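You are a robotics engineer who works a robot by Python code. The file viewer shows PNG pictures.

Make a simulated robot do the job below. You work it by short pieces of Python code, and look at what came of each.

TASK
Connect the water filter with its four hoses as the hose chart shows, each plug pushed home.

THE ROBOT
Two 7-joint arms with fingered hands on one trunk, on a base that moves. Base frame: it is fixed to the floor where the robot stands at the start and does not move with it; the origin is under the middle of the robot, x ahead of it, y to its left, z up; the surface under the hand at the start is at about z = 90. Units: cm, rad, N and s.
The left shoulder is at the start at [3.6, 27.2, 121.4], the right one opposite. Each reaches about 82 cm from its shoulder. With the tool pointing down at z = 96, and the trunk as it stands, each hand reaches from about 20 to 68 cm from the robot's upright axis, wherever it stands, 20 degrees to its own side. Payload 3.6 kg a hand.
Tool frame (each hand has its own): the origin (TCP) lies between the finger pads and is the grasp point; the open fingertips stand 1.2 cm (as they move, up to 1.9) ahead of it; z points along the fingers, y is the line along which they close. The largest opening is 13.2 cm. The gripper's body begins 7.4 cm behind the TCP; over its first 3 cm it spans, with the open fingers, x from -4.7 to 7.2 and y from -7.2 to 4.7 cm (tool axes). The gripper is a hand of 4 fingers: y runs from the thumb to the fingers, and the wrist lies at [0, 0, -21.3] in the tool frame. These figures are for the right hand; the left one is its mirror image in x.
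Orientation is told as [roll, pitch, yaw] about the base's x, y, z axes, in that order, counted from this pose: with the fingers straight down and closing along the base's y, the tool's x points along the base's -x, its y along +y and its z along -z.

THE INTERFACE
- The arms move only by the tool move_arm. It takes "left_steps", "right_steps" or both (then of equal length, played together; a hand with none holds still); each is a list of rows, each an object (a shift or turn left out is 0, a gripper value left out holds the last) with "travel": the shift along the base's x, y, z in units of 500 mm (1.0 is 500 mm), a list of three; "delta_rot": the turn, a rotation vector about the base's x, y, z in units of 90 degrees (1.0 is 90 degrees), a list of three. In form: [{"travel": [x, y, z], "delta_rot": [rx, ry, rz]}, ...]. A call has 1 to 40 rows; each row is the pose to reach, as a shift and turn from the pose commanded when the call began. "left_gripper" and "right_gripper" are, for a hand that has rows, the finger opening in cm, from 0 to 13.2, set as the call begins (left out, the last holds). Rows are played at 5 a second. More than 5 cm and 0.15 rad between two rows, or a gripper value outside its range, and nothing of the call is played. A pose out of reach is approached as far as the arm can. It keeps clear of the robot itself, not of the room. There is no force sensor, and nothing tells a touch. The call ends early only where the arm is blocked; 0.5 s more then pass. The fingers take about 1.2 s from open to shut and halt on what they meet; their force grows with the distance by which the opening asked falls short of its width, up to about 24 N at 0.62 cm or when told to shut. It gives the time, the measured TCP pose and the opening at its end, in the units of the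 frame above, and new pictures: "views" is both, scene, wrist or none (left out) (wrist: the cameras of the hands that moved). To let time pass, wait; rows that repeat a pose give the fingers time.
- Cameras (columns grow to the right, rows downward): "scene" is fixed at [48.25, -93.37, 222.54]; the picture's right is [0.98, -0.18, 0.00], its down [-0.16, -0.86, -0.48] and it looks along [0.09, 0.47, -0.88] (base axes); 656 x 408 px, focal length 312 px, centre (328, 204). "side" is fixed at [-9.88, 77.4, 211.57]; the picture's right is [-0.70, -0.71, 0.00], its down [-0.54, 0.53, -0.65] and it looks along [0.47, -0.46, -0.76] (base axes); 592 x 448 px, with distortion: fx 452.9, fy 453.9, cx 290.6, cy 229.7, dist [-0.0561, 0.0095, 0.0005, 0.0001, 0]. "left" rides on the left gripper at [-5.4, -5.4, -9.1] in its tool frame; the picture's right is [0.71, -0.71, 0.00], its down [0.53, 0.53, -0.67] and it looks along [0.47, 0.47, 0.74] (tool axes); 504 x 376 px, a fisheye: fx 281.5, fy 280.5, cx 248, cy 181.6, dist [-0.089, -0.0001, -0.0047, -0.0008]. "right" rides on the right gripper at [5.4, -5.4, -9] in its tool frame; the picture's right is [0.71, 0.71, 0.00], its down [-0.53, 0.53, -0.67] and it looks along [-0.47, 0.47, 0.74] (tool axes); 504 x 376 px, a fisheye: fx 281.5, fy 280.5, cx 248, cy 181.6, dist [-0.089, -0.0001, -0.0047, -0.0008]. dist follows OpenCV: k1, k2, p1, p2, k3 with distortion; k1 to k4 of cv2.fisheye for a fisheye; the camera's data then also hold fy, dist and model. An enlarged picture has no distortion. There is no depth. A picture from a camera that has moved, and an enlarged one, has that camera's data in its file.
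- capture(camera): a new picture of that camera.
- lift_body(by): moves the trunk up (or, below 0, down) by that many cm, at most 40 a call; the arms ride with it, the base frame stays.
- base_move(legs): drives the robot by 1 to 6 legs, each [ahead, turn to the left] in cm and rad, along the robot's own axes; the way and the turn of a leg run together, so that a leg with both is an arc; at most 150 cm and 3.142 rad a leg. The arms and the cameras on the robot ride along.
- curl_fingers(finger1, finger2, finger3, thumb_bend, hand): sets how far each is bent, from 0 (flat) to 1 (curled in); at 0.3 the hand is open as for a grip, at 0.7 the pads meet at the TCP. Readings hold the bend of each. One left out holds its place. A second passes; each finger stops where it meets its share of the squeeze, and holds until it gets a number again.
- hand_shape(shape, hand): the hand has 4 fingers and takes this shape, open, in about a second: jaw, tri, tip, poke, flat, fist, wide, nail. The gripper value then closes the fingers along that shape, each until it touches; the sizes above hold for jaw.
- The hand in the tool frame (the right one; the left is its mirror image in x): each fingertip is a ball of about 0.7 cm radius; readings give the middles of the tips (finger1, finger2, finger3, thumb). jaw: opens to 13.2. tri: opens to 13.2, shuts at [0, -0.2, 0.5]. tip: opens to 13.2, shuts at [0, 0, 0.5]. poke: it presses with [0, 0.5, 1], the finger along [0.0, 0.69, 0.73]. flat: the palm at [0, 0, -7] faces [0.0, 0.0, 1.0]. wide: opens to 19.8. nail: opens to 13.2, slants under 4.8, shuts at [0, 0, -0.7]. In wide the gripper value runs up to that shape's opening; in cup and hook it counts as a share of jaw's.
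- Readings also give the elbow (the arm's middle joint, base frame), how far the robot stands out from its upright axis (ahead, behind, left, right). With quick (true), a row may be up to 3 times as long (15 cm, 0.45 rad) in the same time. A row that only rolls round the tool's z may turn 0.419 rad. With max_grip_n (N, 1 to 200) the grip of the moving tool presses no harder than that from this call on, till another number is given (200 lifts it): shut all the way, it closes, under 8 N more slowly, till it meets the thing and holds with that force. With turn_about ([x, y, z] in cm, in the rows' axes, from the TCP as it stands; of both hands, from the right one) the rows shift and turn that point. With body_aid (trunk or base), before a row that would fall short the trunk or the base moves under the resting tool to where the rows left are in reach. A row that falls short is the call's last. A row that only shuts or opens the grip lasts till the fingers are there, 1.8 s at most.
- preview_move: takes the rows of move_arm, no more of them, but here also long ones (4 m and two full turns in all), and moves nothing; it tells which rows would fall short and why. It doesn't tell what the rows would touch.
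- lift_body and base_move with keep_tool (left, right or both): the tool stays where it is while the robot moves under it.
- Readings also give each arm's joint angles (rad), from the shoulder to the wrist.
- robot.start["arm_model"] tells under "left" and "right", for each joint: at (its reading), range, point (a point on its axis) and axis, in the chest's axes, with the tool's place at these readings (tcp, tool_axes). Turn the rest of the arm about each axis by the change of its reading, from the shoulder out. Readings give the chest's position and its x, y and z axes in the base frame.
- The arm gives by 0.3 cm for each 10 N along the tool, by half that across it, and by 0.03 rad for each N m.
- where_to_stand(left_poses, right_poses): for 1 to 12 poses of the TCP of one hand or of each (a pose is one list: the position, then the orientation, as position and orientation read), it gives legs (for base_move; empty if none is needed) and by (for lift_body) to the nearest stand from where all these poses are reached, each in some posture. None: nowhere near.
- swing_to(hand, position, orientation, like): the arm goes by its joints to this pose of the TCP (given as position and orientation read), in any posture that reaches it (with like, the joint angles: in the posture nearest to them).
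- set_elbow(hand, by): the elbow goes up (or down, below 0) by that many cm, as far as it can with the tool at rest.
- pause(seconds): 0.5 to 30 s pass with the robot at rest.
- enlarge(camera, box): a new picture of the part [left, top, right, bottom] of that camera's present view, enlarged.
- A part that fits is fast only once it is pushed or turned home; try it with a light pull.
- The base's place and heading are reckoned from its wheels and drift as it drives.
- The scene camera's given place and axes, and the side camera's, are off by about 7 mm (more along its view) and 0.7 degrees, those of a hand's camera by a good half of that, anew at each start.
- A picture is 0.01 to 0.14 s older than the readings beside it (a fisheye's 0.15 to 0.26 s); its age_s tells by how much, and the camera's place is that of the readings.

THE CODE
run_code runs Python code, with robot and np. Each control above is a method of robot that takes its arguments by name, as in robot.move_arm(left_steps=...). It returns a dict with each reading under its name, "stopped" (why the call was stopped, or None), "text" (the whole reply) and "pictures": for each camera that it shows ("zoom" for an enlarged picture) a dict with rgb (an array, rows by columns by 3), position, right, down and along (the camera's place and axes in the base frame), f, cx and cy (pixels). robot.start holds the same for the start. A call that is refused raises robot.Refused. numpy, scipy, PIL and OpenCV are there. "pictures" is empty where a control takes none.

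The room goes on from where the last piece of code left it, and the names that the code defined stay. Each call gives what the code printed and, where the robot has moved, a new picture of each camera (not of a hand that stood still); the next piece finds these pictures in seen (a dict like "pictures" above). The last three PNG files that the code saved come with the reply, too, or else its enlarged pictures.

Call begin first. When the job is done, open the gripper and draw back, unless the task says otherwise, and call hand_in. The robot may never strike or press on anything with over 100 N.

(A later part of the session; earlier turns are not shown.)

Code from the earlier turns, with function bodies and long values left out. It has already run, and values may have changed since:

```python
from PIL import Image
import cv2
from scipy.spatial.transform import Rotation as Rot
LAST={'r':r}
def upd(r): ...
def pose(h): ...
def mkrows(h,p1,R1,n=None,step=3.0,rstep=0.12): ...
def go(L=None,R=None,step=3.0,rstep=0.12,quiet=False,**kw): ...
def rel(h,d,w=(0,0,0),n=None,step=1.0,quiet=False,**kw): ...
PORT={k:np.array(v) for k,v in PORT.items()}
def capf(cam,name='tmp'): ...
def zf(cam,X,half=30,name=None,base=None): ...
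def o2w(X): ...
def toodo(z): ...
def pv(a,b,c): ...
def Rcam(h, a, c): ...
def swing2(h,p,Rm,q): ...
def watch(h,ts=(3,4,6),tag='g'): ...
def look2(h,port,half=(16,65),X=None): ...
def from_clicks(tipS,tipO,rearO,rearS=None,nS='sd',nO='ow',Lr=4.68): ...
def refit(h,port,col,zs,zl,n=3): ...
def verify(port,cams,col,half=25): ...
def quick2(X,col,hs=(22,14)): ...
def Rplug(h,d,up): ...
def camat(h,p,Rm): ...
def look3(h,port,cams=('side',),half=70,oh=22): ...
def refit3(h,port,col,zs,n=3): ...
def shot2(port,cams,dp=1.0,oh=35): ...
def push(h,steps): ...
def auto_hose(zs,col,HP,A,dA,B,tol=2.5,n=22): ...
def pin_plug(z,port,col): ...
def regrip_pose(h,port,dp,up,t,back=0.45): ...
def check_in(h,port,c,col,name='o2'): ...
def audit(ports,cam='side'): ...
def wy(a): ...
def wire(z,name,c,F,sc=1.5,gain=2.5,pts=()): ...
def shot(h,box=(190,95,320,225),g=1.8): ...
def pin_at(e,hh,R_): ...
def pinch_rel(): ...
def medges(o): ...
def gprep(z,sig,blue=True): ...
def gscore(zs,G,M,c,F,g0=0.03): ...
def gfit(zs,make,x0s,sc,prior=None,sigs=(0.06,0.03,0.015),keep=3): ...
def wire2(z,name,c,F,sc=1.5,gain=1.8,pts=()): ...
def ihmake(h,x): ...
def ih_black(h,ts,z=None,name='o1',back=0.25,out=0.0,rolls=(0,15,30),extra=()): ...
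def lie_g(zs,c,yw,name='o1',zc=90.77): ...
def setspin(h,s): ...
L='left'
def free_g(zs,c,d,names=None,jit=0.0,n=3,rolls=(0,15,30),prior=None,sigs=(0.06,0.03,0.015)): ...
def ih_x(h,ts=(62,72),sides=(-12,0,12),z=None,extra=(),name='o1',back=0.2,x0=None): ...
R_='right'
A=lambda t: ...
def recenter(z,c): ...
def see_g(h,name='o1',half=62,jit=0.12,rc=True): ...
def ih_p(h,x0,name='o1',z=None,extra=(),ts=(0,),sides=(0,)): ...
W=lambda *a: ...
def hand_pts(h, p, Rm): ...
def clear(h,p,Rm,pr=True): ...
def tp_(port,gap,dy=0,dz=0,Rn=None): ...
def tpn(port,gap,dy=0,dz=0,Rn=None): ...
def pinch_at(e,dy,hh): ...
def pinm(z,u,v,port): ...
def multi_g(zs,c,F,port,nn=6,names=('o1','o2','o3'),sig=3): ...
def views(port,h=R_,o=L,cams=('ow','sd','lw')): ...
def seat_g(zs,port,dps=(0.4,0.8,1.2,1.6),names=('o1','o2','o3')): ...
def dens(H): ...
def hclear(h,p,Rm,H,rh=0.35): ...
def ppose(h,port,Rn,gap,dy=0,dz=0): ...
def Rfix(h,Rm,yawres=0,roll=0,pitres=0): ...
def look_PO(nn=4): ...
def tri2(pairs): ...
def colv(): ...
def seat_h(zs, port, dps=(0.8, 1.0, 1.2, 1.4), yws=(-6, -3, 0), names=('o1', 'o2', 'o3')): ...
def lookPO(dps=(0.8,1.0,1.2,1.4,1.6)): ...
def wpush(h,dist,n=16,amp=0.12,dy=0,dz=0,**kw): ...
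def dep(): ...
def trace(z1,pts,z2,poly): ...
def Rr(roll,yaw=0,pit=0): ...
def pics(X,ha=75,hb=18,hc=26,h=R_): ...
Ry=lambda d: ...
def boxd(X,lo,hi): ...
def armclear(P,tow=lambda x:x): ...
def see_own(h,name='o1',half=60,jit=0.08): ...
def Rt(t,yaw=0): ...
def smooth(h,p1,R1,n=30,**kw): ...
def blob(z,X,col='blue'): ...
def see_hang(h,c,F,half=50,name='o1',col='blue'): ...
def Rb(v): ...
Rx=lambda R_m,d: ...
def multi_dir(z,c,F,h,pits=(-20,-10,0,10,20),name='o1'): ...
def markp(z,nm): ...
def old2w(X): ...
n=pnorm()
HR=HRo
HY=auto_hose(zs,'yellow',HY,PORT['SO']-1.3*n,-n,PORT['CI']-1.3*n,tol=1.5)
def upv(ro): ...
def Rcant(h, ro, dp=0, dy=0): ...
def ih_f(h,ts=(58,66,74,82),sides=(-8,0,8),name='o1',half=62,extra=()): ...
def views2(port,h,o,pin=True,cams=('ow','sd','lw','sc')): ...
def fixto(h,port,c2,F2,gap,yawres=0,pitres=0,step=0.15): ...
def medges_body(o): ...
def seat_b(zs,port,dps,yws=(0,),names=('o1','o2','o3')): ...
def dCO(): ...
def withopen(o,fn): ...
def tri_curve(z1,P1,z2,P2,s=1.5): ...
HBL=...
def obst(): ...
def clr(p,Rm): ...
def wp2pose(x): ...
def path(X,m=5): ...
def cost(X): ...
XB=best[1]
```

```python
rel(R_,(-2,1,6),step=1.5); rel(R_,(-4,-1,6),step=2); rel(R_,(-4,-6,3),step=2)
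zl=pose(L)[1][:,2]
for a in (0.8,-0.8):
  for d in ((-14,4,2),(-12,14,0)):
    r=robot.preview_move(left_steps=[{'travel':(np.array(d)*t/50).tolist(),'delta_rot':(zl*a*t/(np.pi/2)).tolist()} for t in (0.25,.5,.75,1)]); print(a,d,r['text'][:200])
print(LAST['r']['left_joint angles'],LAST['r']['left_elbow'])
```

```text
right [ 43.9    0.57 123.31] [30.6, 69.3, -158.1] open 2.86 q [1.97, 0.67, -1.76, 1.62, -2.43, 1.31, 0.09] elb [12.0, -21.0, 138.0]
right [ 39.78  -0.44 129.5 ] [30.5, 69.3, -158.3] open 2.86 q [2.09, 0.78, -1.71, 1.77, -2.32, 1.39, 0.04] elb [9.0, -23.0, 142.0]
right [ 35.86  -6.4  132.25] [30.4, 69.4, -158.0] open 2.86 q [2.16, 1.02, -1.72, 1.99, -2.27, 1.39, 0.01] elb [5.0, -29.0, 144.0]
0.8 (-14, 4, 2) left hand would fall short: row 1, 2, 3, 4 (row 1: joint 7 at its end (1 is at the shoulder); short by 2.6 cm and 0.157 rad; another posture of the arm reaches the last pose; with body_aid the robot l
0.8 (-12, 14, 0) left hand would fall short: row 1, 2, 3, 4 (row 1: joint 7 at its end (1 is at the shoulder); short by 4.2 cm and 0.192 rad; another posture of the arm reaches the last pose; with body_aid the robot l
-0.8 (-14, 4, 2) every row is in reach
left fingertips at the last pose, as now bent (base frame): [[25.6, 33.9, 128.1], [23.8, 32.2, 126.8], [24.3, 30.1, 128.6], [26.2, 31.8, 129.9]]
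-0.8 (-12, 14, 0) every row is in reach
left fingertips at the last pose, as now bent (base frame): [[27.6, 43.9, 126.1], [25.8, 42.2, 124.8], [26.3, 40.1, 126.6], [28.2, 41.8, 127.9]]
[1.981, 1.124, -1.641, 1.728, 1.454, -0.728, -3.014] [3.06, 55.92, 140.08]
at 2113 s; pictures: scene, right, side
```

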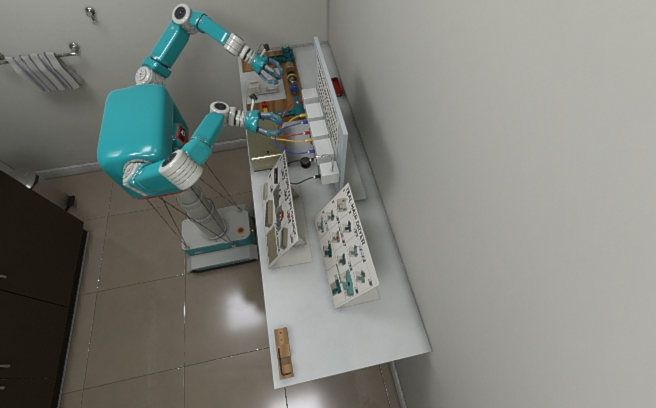

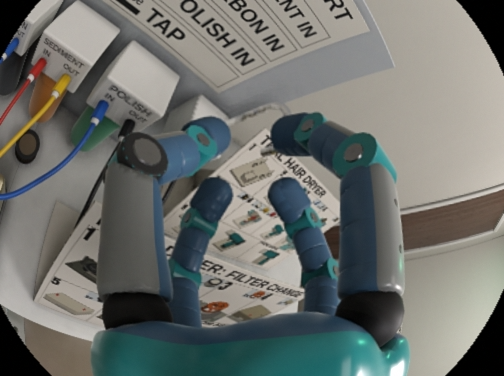

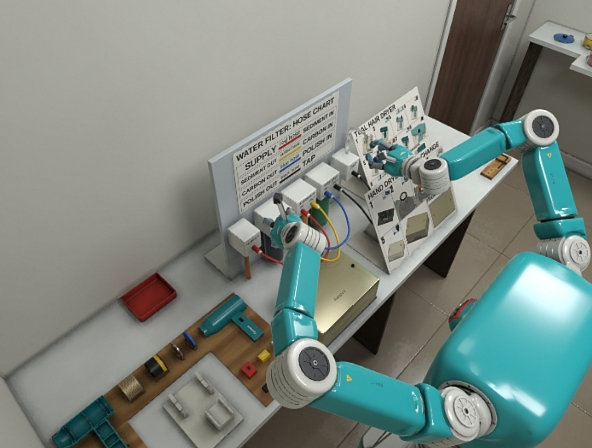

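```python
rel(L,(-15,3,2),zl*-0.8,step=2)
robot.pause(seconds=3)
def sheet(files,out,w=480,cols=4):
    ims=[Image.open(f).convert('RGB') for f in files]; ims=[im.resize((w,int(w*im.height/im.width))) for im in ims]; h=max(im.height for im in ims)
    o=Image.new('RGB',(w*cols,h*((len(ims)+cols-1)//cols)))
    for i,im in enumerate(ims): o.paste(im,(w*(i%cols),h*(i//cols)))
    o.save(out)
import os
ports=['SU','CI','CO','SI','SO','PI','PO','TA']; AZ={}
for k in ports:
    X=PORT[k]-1.3*n
    zs=[toodo(zf('side',o2w(X),8)),toodo(zf('scene',o2w(X),7))]; AZ[k]=zs
    seat_b(zs,k,(1.0,1.3,1.62),names=('a_'+k,'b_'+k))
sheet(['a_%s.png'%k for k in ports],'o1.png'); sheet(['b_%s.png'%k for k in ports],'o2.png')
for k in ports: os.remove('a_%s.png'%k); os.remove('b_%s.png'%k)
```

```text
left [ 23.72  31.2  128.72] [-53.1, 6.9, 71.3] open 2.56 q [2.07, 1.5, -1.52, 2.27, 1.44, -0.91, -2.01] elb [-7.0, 63.0, 140.0]
SU depth 1.42 dy -0.00 dz 0.05 pitch 1.9 yaw -0.9 roll 9 score 83
CI depth 1.48 dy 0.01 dz 0.03 pitch 0.5 yaw -2.4 roll 38 score 76
CO depth 1.49 dy -0.07 dz -0.10 pitch 0.0 yaw -0.4 roll 9 score 94
SI depth 1.45 dy -0.02 dz -0.01 pitch -1.6 yaw 0.7 roll 7 score 102
SO depth 1.53 dy -0.03 dz -0.02 pitch -1.0 yaw 0.1 roll 36 score 88
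PI depth 1.57 dy 0.02 dz 0.02 pitch 0.0 yaw 0.9 roll 2 score 113
PO depth 1.56 dy 0.04 dz 0.05 pitch -1.0 yaw 0.1 roll 9 score 127
TA depth 1.61 dy 0.07 dz 0.06 pitch -1.5 yaw 0.0 roll 6 score 130
at 2118 s; pictures: scene, left, side, o1.png, o2.png
```

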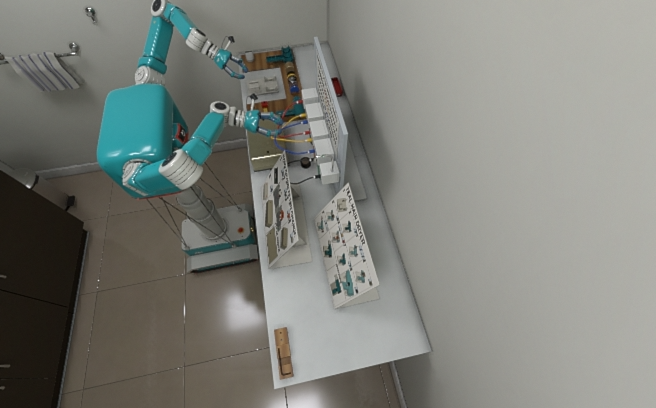

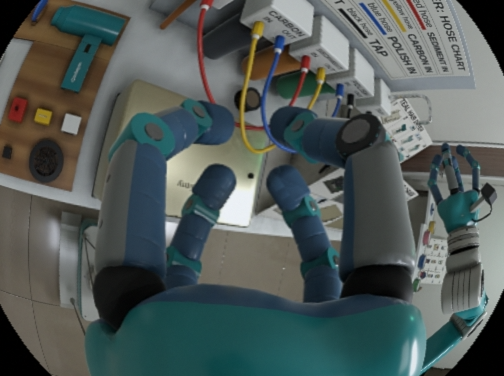

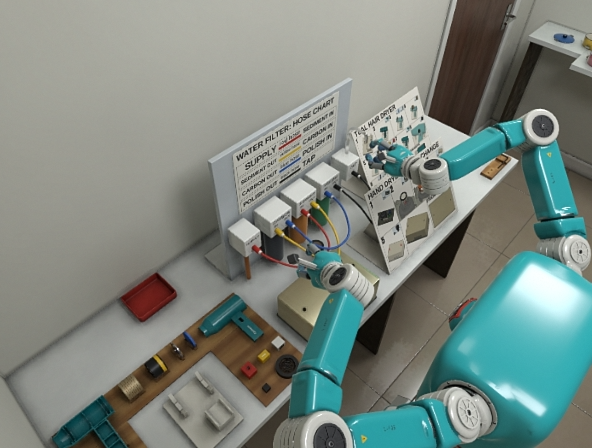

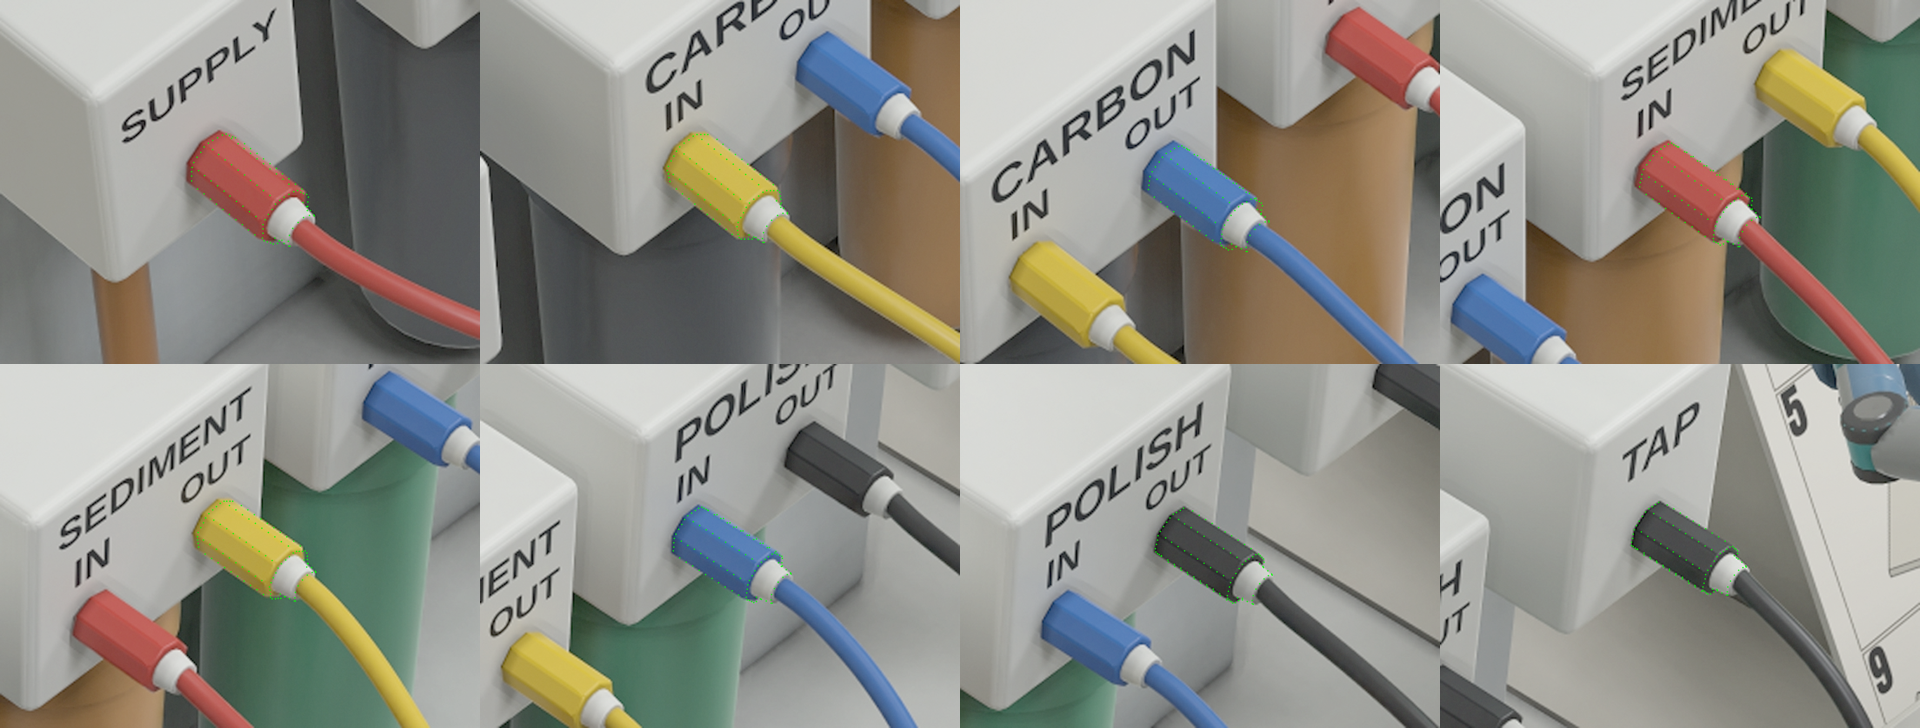

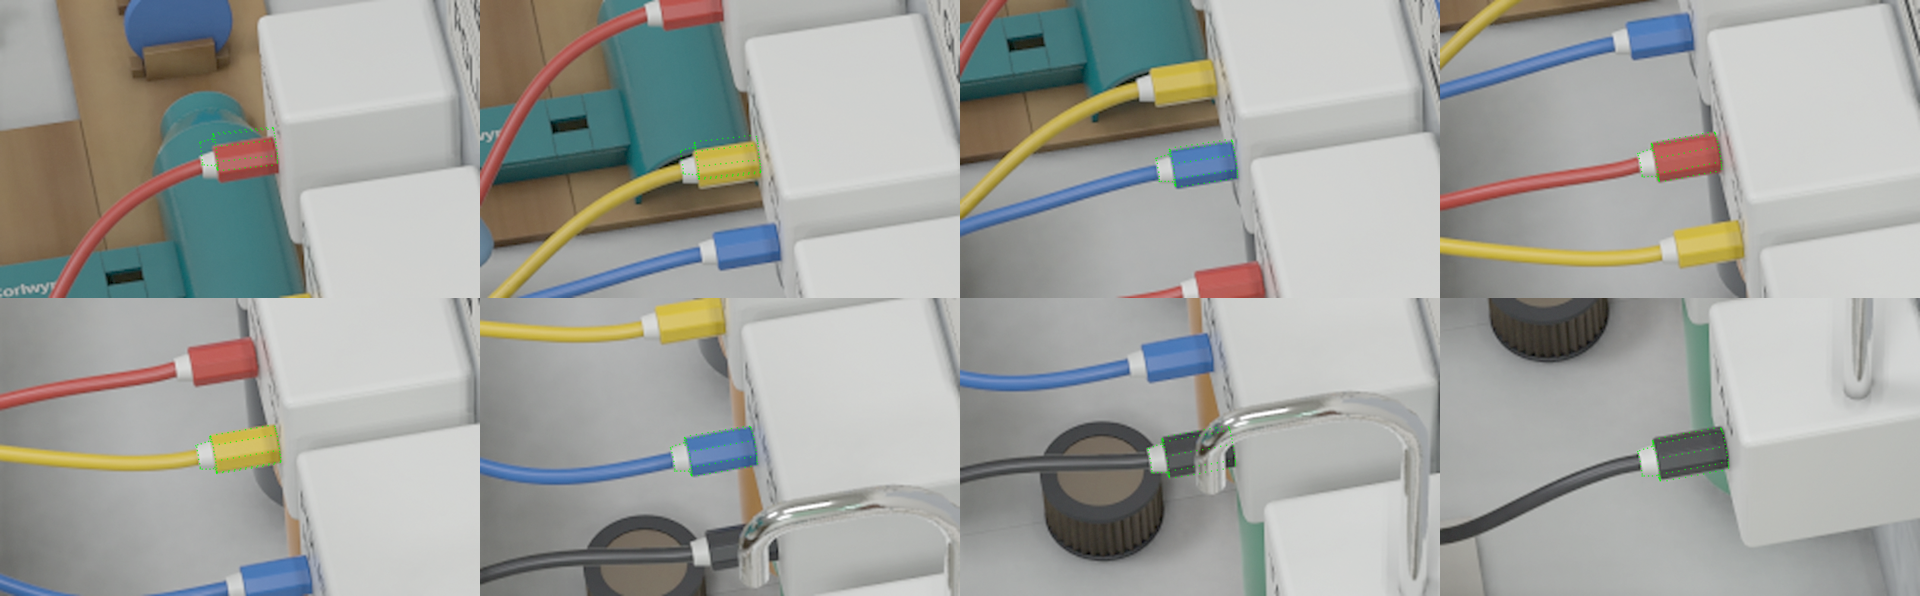

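```python
for k in ports:
    seat_b(AZ[k][:1],k,(1.0,1.3,1.62),names=('tmp',))
fs=[]
for k in ports:
    z=zf('scene',o2w(PORT[k]-0.8*n),3.6); Image.fromarray(np.array(z['rgb']).astype(np.uint8)).save('a_%s.png'%k); fs.append('a_%s.png'%k)
sheet(fs,'o1.png')
for f in fs: os.remove(f)
os.remove('tmp.png')
```

```text
SU depth 1.68 dy -0.01 dz 0.00 pitch -3.6 yaw 2.4 roll 9 score 64
CI depth 1.54 dy 0.00 dz 0.00 pitch -0.6 yaw -1.7 roll 39 score 53
CO depth 1.69 dy 0.01 dz -0.01 pitch -2.3 yaw 2.2 roll 10 score 57
SI depth 1.63 dy 0.01 dz -0.01 pitch -3.3 yaw 2.0 roll 14 score 61
SO depth 1.71 dy -0.00 dz 0.01 pitch -3.1 yaw 1.4 roll 37 score 58
PI depth 1.67 dy 0.01 dz -0.00 pitch -1.4 yaw 2.7 roll 1 score 60
PO depth 1.62 dy 0.01 dz -0.01 pitch -1.8 yaw 1.2 roll 8 score 77
TA depth 1.65 dy 0.02 dz -0.01 pitch -2.1 yaw 1.1 roll 6 score 71
at 2118 s; pictures: o1.png
```

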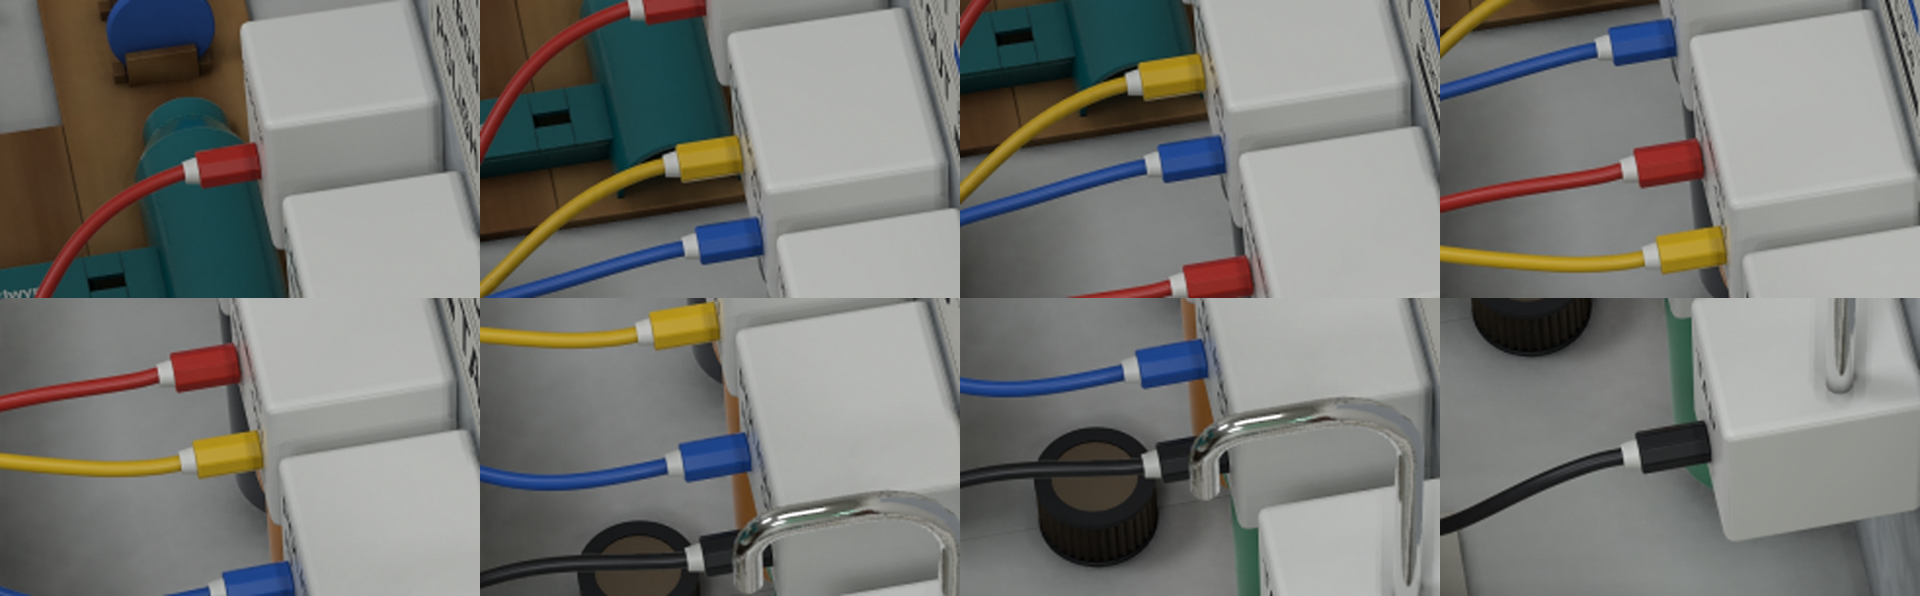

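```python
def camtarget(h,X,tilt=12,c=(1,0,0),ay=0):
    Rn=Rcam(h,(np.sin(np.radians(tilt)),ay,-np.cos(np.radians(tilt))),c); ct=np.array([-5.4 if h==L else 5.4,-5.4,-9.1]); return X-Rn@ct,Rn
def prev(h,p,Rn,m=8):
    rows=mkrows(h,p,Rn,m); r=robot.preview_move(**{h+'_steps':rows}); print(r['text'][:420])
XC=PORT['CI']+pv(-0.3,-1.5,21)
for c in ((1,0,0),(1,0.4,0),(1,-0.4,0)):
    p,Rn=camtarget(L,XC,12,c); print(c,o2w(p).round(1),np.degrees(Rot.from_matrix(Rn@pose(L)[1].T).magnitude()).round()); clear(L,p,Rn); prev(L,p,Rn)
print(o2w(pose(R_)[0]))
```

```text
(1, 0, 0) [ 52.3  16.5 120.5] 53.0
left [ 52.3  16.5 120.5] {'sign': 9, 'heads': np.float64(6.01), 'panel': np.float64(5.54), 'spout': 9}
left hand would fall short: row 7, 8 (row 7: joint 7 at its end (1 is at the shoulder); short by 2.0 cm and 0.07 rad; the last pose is in reach with the trunk moved by 15.0 cm; with body_aid the robot looks for a place from which the rows are in reach)
left fingertips at the last pose, as now bent (base frame): [[44.9, 19.7, 120.2], [42.1, 19.7, 119.6], [42.1, 16.9, 119.6], [44.9, 16.9, 120.2]]
(1, 0.4, 0) [ 52.8  13.6 120.6] 44.0
left [ 52.8  13.6 120.6] {'sign': 9, 'heads': np.float64(5.73), 'panel': np.float64(5.58), 'spout': 9}
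left hand would fall short: row 8 (row 8: joint 7 at its end (1 is at the shoulder); short by 2.7 cm and 0.07 rad; no clear posture reaches the last pose from here; it does with the base 10.0 cm ahead and 0.0 to the left; it does with the tool turned by [-0.192, -0.489, -0.035] rad about the base axes; with body_aid the robot looks for a place from which the rows are in reach)
left fingertips at the last pose, as now
(1, -0.4, 0) [ 52.8  19.4 120.6] 68.0
left [ 52.8  19.4 120.6] {'sign': 9, 'heads': np.float64(5.57), 'panel': np.float64(5.6), 'spout': 9}
left hand would fall short: row 5, 6, 7, 8 (row 5: joint 7 at its end (1 is at the shoulder); short by 0.8 cm and 0.035 rad; the last pose is in reach with the trunk moved by 10.0 cm; with body_aid the robot looks for a place from which the rows are in reach)
left fingertips at the last pose, as now bent (base frame): [[45.9, 21.9, 120.4], [43.3, 23.0, 119.9], [42.2, 20.4, 119.7], [44.8, 19.3, 120.2]]
[ 44.62  -8.14 132.29]
at 2118 s; pictures: scene, side
```

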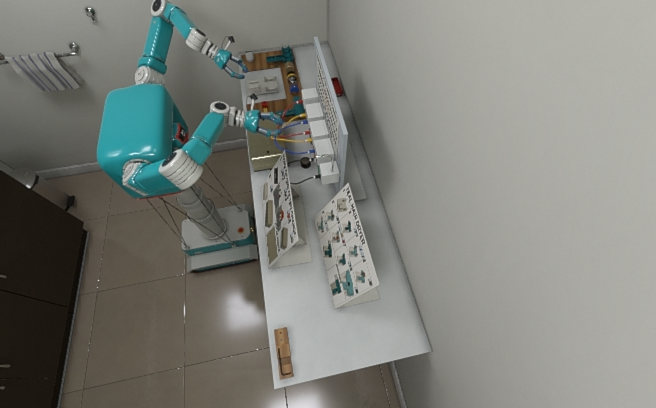

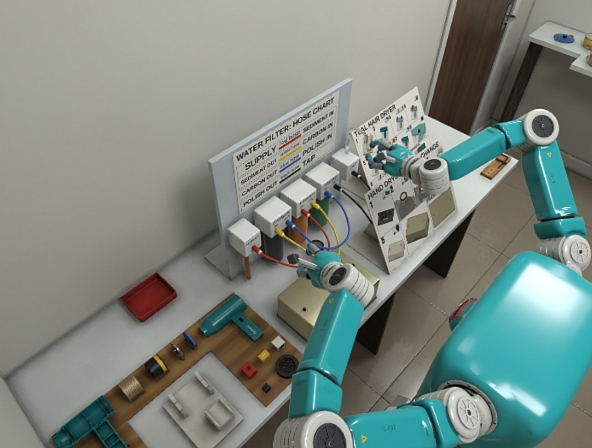

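```python
for (dy,dz,tilt,ay,c) in ((8,20,22,-0.35,(1,0.5,0)),(10,19,20,-0.5,(1,0.8,0)),(6,20,25,-0.25,(1,0.8,0)),(10,19,25,-0.5,(1,0.3,0))):
    XC=PORT['CI']+pv(-0.3,dy,dz); p,Rn=camtarget(L,XC,tilt,c,ay); print(dy,dz,tilt,ay,c,o2w(p).round(1),np.degrees(Rot.from_matrix(Rn@pose(L)[1].T).magnitude()).round()); clear(L,p,Rn); prev(L,p,Rn)
    cr=Rn@np.array([.71,-.71,0]); cd=Rn@np.array([.53,.53,-.67]); ca=Rn@np.array([.47,.47,.74])
    o=[]
    for k in ports[:6]:
        d=PORT[k]-XC; d/=np.linalg.norm(d); th=np.arccos(d@ca); ph=np.arctan2(d@cd,d@cr); r_=281*th*(1-.089*th*th); o.append((k,int(248+r_*np.cos(ph)),int(182+r_*np.sin(ph))))
    print(o)
```

```text
8 20 22 -0.35 (1, 0.5, 0) [ 54.3  19.1 120.9] 27.0
left [ 54.3  19.1 120.9] {'sign': 9, 'heads': np.float64(4.91), 'panel': np.float64(5.76), 'spout': 9}
every row is in reach
left fingertips at the last pose, as now bent (base frame): [[46.3, 22.5, 119.9], [43.9, 21.1, 119.5], [45.0, 18.9, 120.8], [47.4, 20.3, 121.2]]
[('SU', 97, 35), ('CI', 211, 64), ('CO', 261, 81), ('SI', 315, 106), ('SO', 343, 121), ('PI', 371, 137)]
10 19 20 -0.5 (1, 0.8, 0) [ 54.2  19.3 121.6] 33.0
left [ 54.2  19.3 121.6] {'sign': 9, 'heads': np.float64(5.39), 'panel': np.float64(5.75), 'spout': 9}
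every row is in reach
left fingertips at the last pose, as now bent (base frame): [[45.9, 22.6, 120.3], [43.7, 20.9, 120.4], [45.1, 19.1, 121.9], [47.4, 20.8, 121.8]]
[('SU', 95, 3), ('CI', 201, 45), ('CO', 243, 66), ('SI', 290, 92), ('SO', 314, 108), ('PI', 339, 126)]
6 20 25 -0.25 (1, 0.8, 0) [ 55.8  16.7 120.8] 28.0
left [ 55.8  16.7 120.8] {'sign': 9, 'heads': np.float64(4.42), 'panel': np.float64(5.89), 'spout': 9}
every row is in reach
left fingertips at the last pose, as now bent (base frame): [[47.4, 20.2, 119.9], [45.4, 18.3, 119.4], [46.9, 16.3, 120.7], [49.0, 18.3, 121.2]]
[('SU', 81, 22), ('CI', 183, 72), ('CO', 230, 97), ('SI', 288, 131), ('SO', 316, 153), ('PI', 344, 176)]
10 19 25 -0.5 (1, 0.3, 0) [ 54.1  20.9 120.1] 25.0
left [ 54.1  20.9 120.1] {'sign': 9, 'heads': np.float64(4.14), 'panel': np.float64(5.75), 'spout': 9}
every row is in reach
left fingertips at the last pose, as now bent (base frame): [[46.4, 24.1, 119.1], [43.9, 23.0, 118.6], [44.5, 20.7, 120.1], [47.1, 21.8, 120.7]]
[('SU', 94, 60), ('CI', 215, 72), ('CO', 264, 81), ('SI', 316, 96), ('SO', 342, 105), ('PI', 369, 115)]
at 2118 s; pictures: scene, side
```

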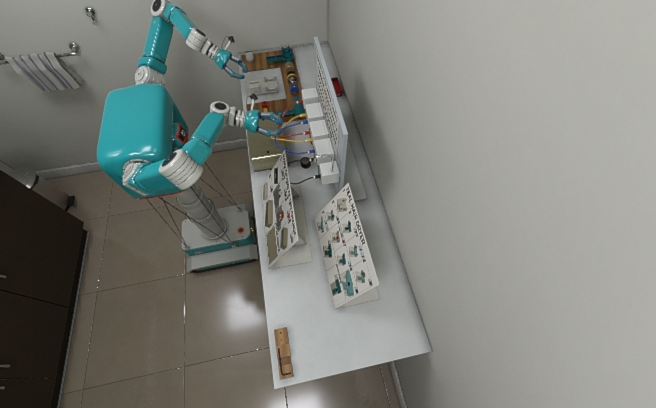

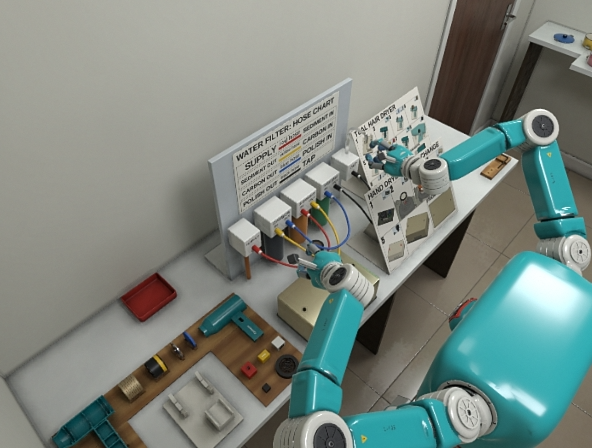

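```python
XC=PORT['CI']+pv(-0.3,10,19.5); p,Rn=camtarget(L,XC,22,(1,0.3,0),-0.5); clear(L,p,Rn)
go(L=(p,Rn),step=2); upd(robot.pause(seconds=1))
def edge(h,ks,out,half=24):
    fs=[]; base=capf(h); print('cam ahead of face',((np.array(base['position'])-PORT['CI'])@n).round(2))
    for k in ks:
        z=zf(h,PORT[k]-0.9*n,half,base=base)
        if z is None: continue
        im=Image.fromarray((np.clip(np.array(z['rgb'])/255.,0,1)**(1/1.5)*255).astype(np.uint8)); im.save('a_%s.png'%k); fs.append('a_%s.png'%k)
    sheet(fs,out,w=560,cols=3)
    for f in fs: os.remove(f)
edge(L,ports[:6],'o1.png',32)
```

```text
left [ 53.6  21.  120.7] {'sign': 9, 'heads': np.float64(4.88), 'panel': np.float64(5.7), 'spout': 9}
left [ 44.51  22.94 120.86] [-31.2, 14.9, 60.7] open 2.56 q [1.66, 0.61, -1.08, 0.86, 1.75, -1.29, -3.01] elb [12.0, 45.0, 131.0]
cam ahead of face -1.06
at 2122 s; pictures: scene, left, side, o1.png
```

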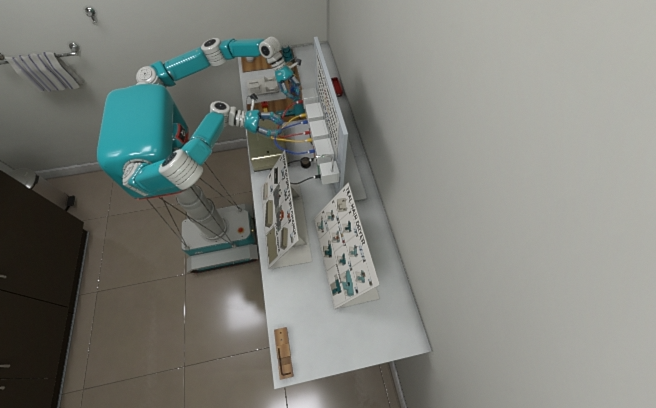

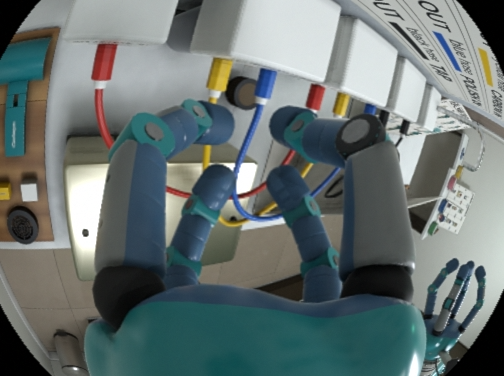

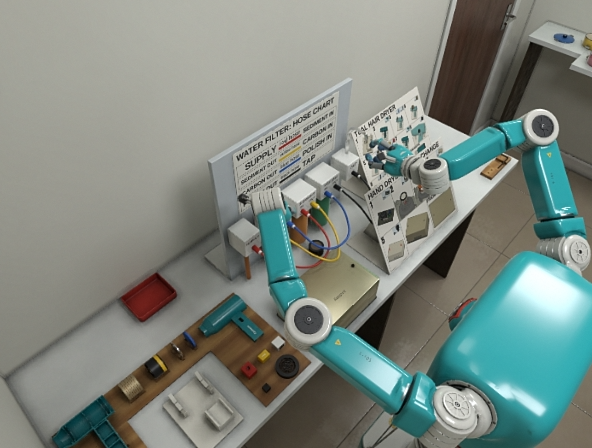

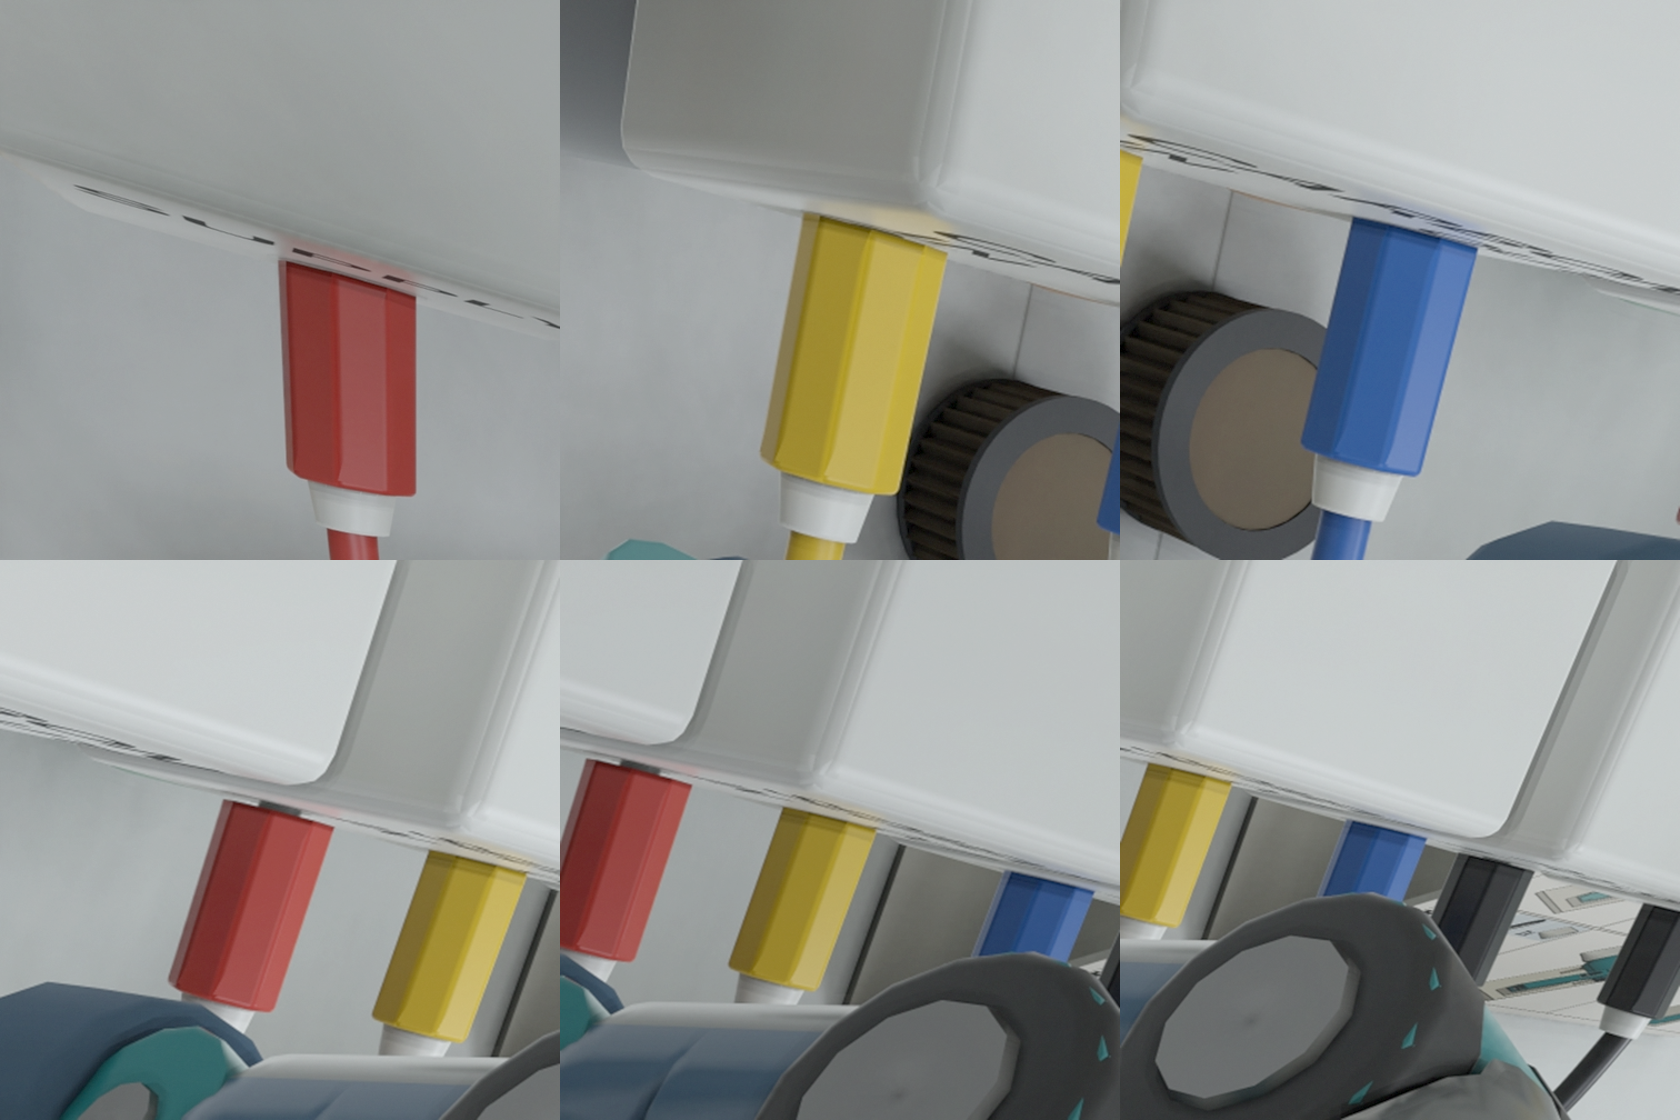

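```python
def campos(h): p,Rm=pose(h); return p+Rm@np.array([-5.4 if h==L else 5.4,-5.4,-9.1])
XC=PORT['CI']+pv(0.1,4,19.5); p,Rn=camtarget(L,XC,26,(1,0.45,0),-0.5); clear(L,p,Rn); prev(L,p,Rn,4)
go(L=(p,Rn),step=1); upd(robot.pause(seconds=1))
def edge(h,ks,out,half=24,back=0.3):
    fs=[]; base=capf(h); print('cam ahead of face',((np.array(base['position'])-PORT['CI'])@n).round(2)); 
    for k in ks:
        z=zf(h,PORT[k]-back*n,half,base=base)
        if z is None: continue
        im=Image.fromarray((np.clip(np.array(z['rgb'])/255.,0,1)**(1/1.5)*255).astype(np.uint8)); im=im.crop((im.width//6,im.height//6,im.width*5//6,im.height*5//6)); im.save('a_%s.png'%k); fs.append('a_%s.png'%k)
    sheet(fs,out,w=560,cols=3)
    for f in fs: os.remove(f)
edge(L,ports[:6],'o1.png',32)
```

```text
left [ 55.1  14.2 121.1] {'sign': 9, 'heads': np.float64(4.61), 'panel': np.float64(5.38), 'spout': 9}
every row is in reach
left fingertips at the last pose, as now bent (base frame): [[47.2, 17.5, 119.8], [44.8, 16.1, 119.4], [45.7, 14.0, 121.1], [48.1, 15.4, 121.5]]
left [ 46.37  15.91 120.97] [-32.4, 18.1, 67.3] open 2.56 q [1.73, 0.41, -1.08, 0.65, 1.69, -1.21, -2.88] elb [13.0, 38.0, 131.0]
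cam ahead of face -0.32
at 2125 s; pictures: scene, left, side, o1.png
```

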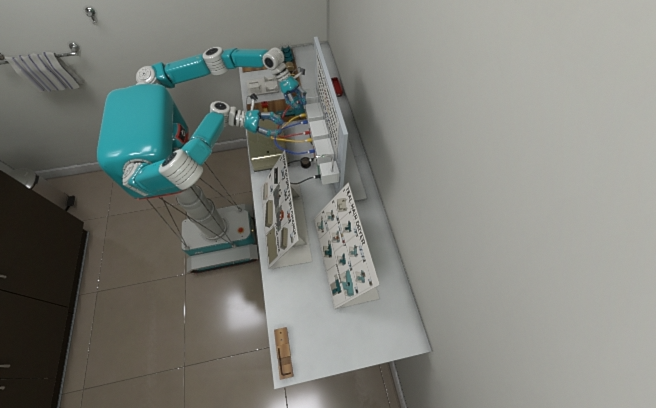

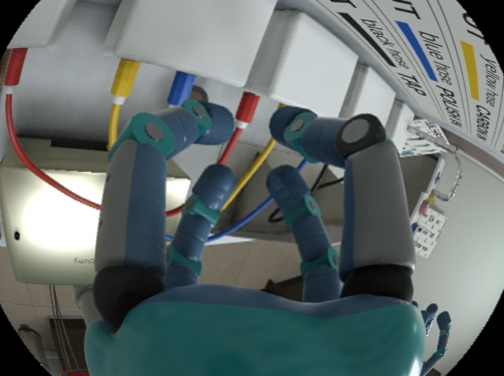

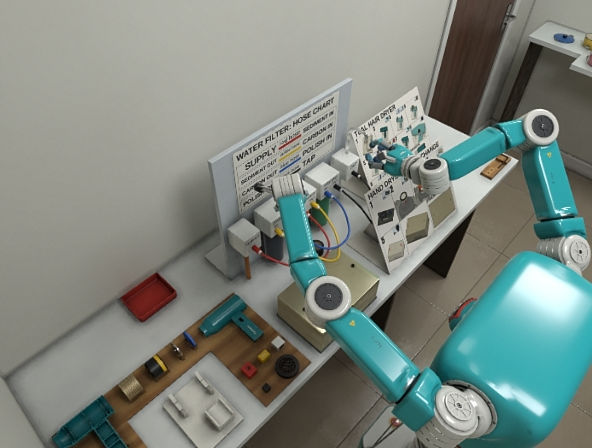

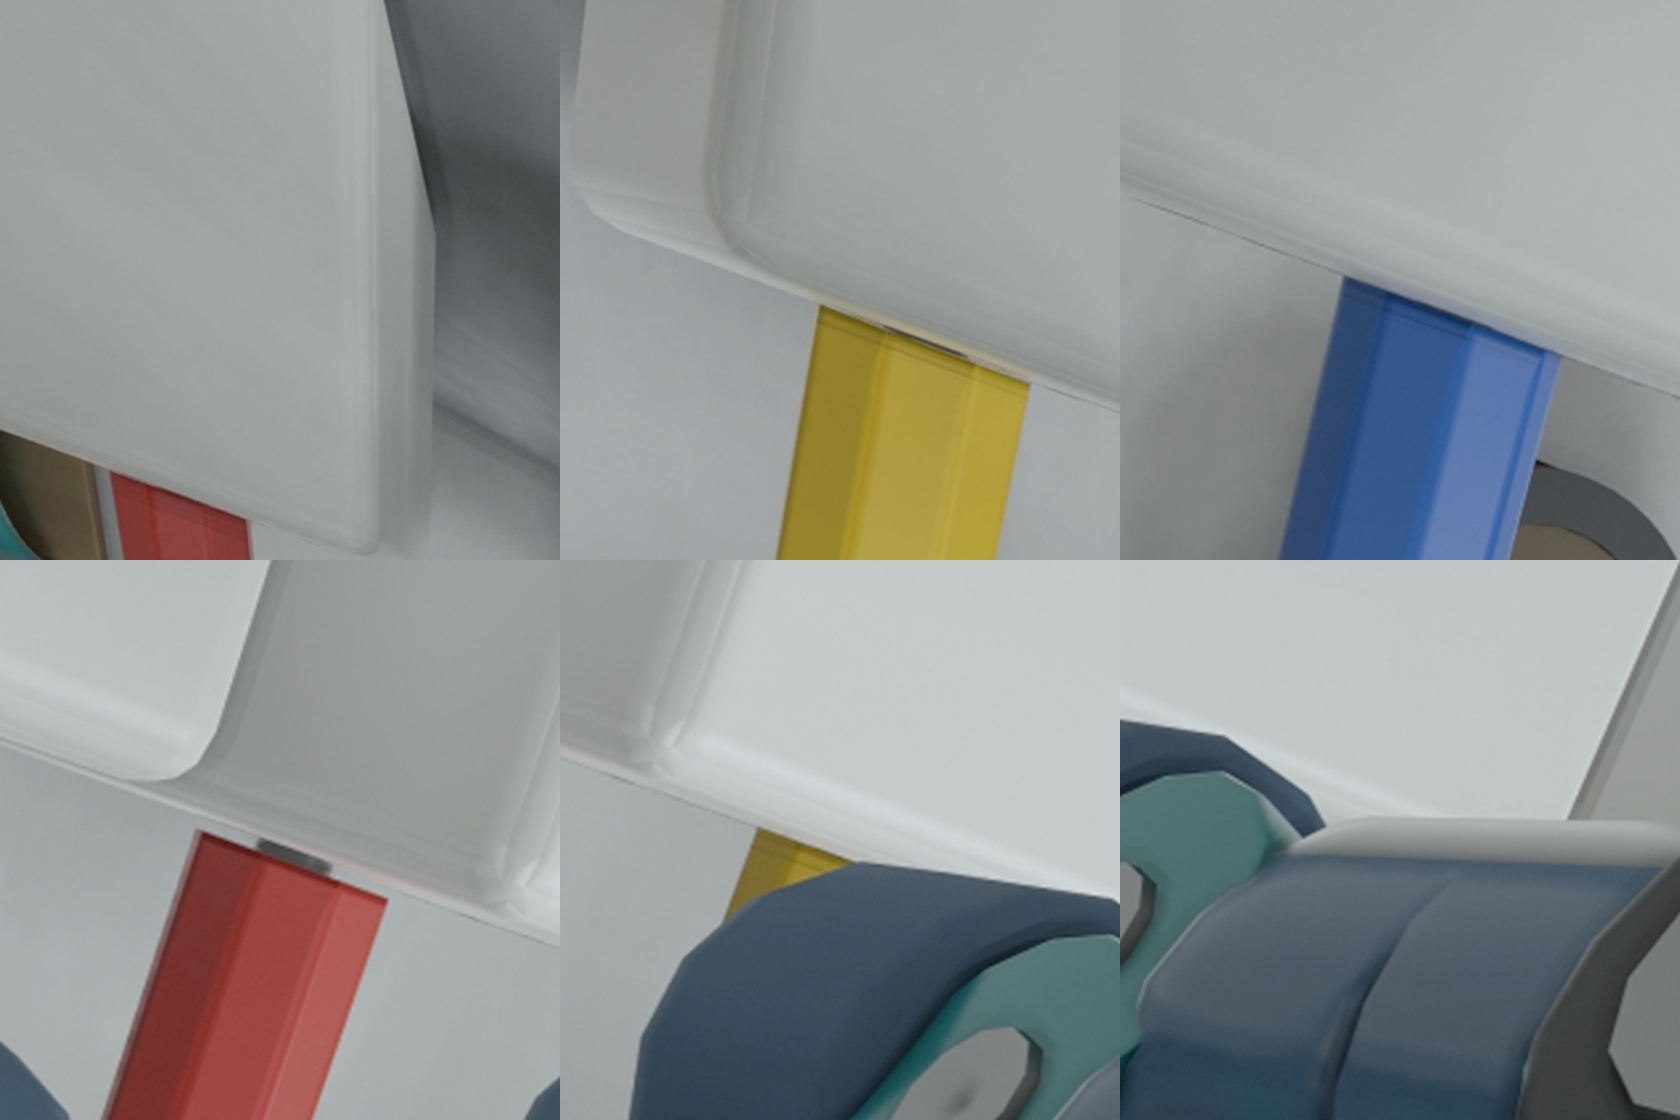

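```python
XC=PORT['CI']+pv(-10,16,24); p,Rn=camtarget(L,XC,35,(1,0.6,0),-0.45); prev(L,p,Rn,4); go(L=(p,Rn),step=2)
from PIL import ImageDraw
def proj1(z,X):
    d=np.array(X)-np.array(z['position']); w=d@np.array(z['along']); return np.c_[z['cx']+z['f']*(d@np.array(z['right']))/w, z['cy']+z['f']*(d@np.array(z['down']))/w]
def ovh(z,nm,Hs,s=1.5):
    im=Image.fromarray((np.clip(cv2.resize(np.array(z['rgb']).astype(np.uint8),None,fx=s,fy=s)/255.,0,1)**(1/1.4)*255).astype(np.uint8)); d=ImageDraw.Draw(im)
    for H,c in Hs:
        for u,v in proj1(z,H)*s: d.ellipse((u-2,v-2,u+2,v+2),fill=c)
    im.save(nm+'.png')
zS=toodo(zf('side',np.array([49,10,109.]),48)); zC=toodo(zf('scene',np.array([49,10,109.]),32))
Hs=[(HR,(255,0,255)),(HY,(0,255,0)),(HBL,(0,255,255))]
ovh(zS,'o1',Hs); ovh(zC,'o2',Hs)
print(np.array([o2w(x) for x in HR]).round(1))
```

```text
every row is in reach
left fingertips at the last pose, as now bent (base frame): [[38.5, 28.6, 124.7], [36.4, 26.8, 124.2], [37.5, 25.0, 126.0], [39.7, 26.8, 126.5]]
left [ 37.78  27.1  125.68] [-37.8, 19.0, 74.4] open 2.56 q [1.61, 0.98, -1.04, 1.51, 1.61, -1.18, -2.4] elb [7.0, 55.0, 132.0]
[[ 57.1   6.8 109.9]
 [ 55.    6.7 109.9]
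 [ 53.    6.8 109.8]
 [ 51.    7.1 109.7]
 [ 49.    7.3 109.4]
 [ 47.    7.9 108.9]
 [ 45.3   8.6 108.2]
 [ 43.8   9.8 107.4]
 [ 42.8  11.4 106.6]
 [ 42.2  13.3 106.1]
 [ 42.2  15.3 105.7]
 [ 42.7  17.3 105.7]
 [ 43.6  19.1 105.9]
 [ 44.7  20.8 106.3]
 [ 45.9  22.3 106.9]
 [ 47.3  23.7 107.6]
 [ 48.8  24.9 108.4]
 [ 50.4  26.  109. ]
 [ 52.3  26.7 109.5]
 [ 54.2  27.2 109.7]
 [ 56.3  27.3 109.9]]
at 2127 s; pictures: scene, left, side, o1.png, o2.png
```

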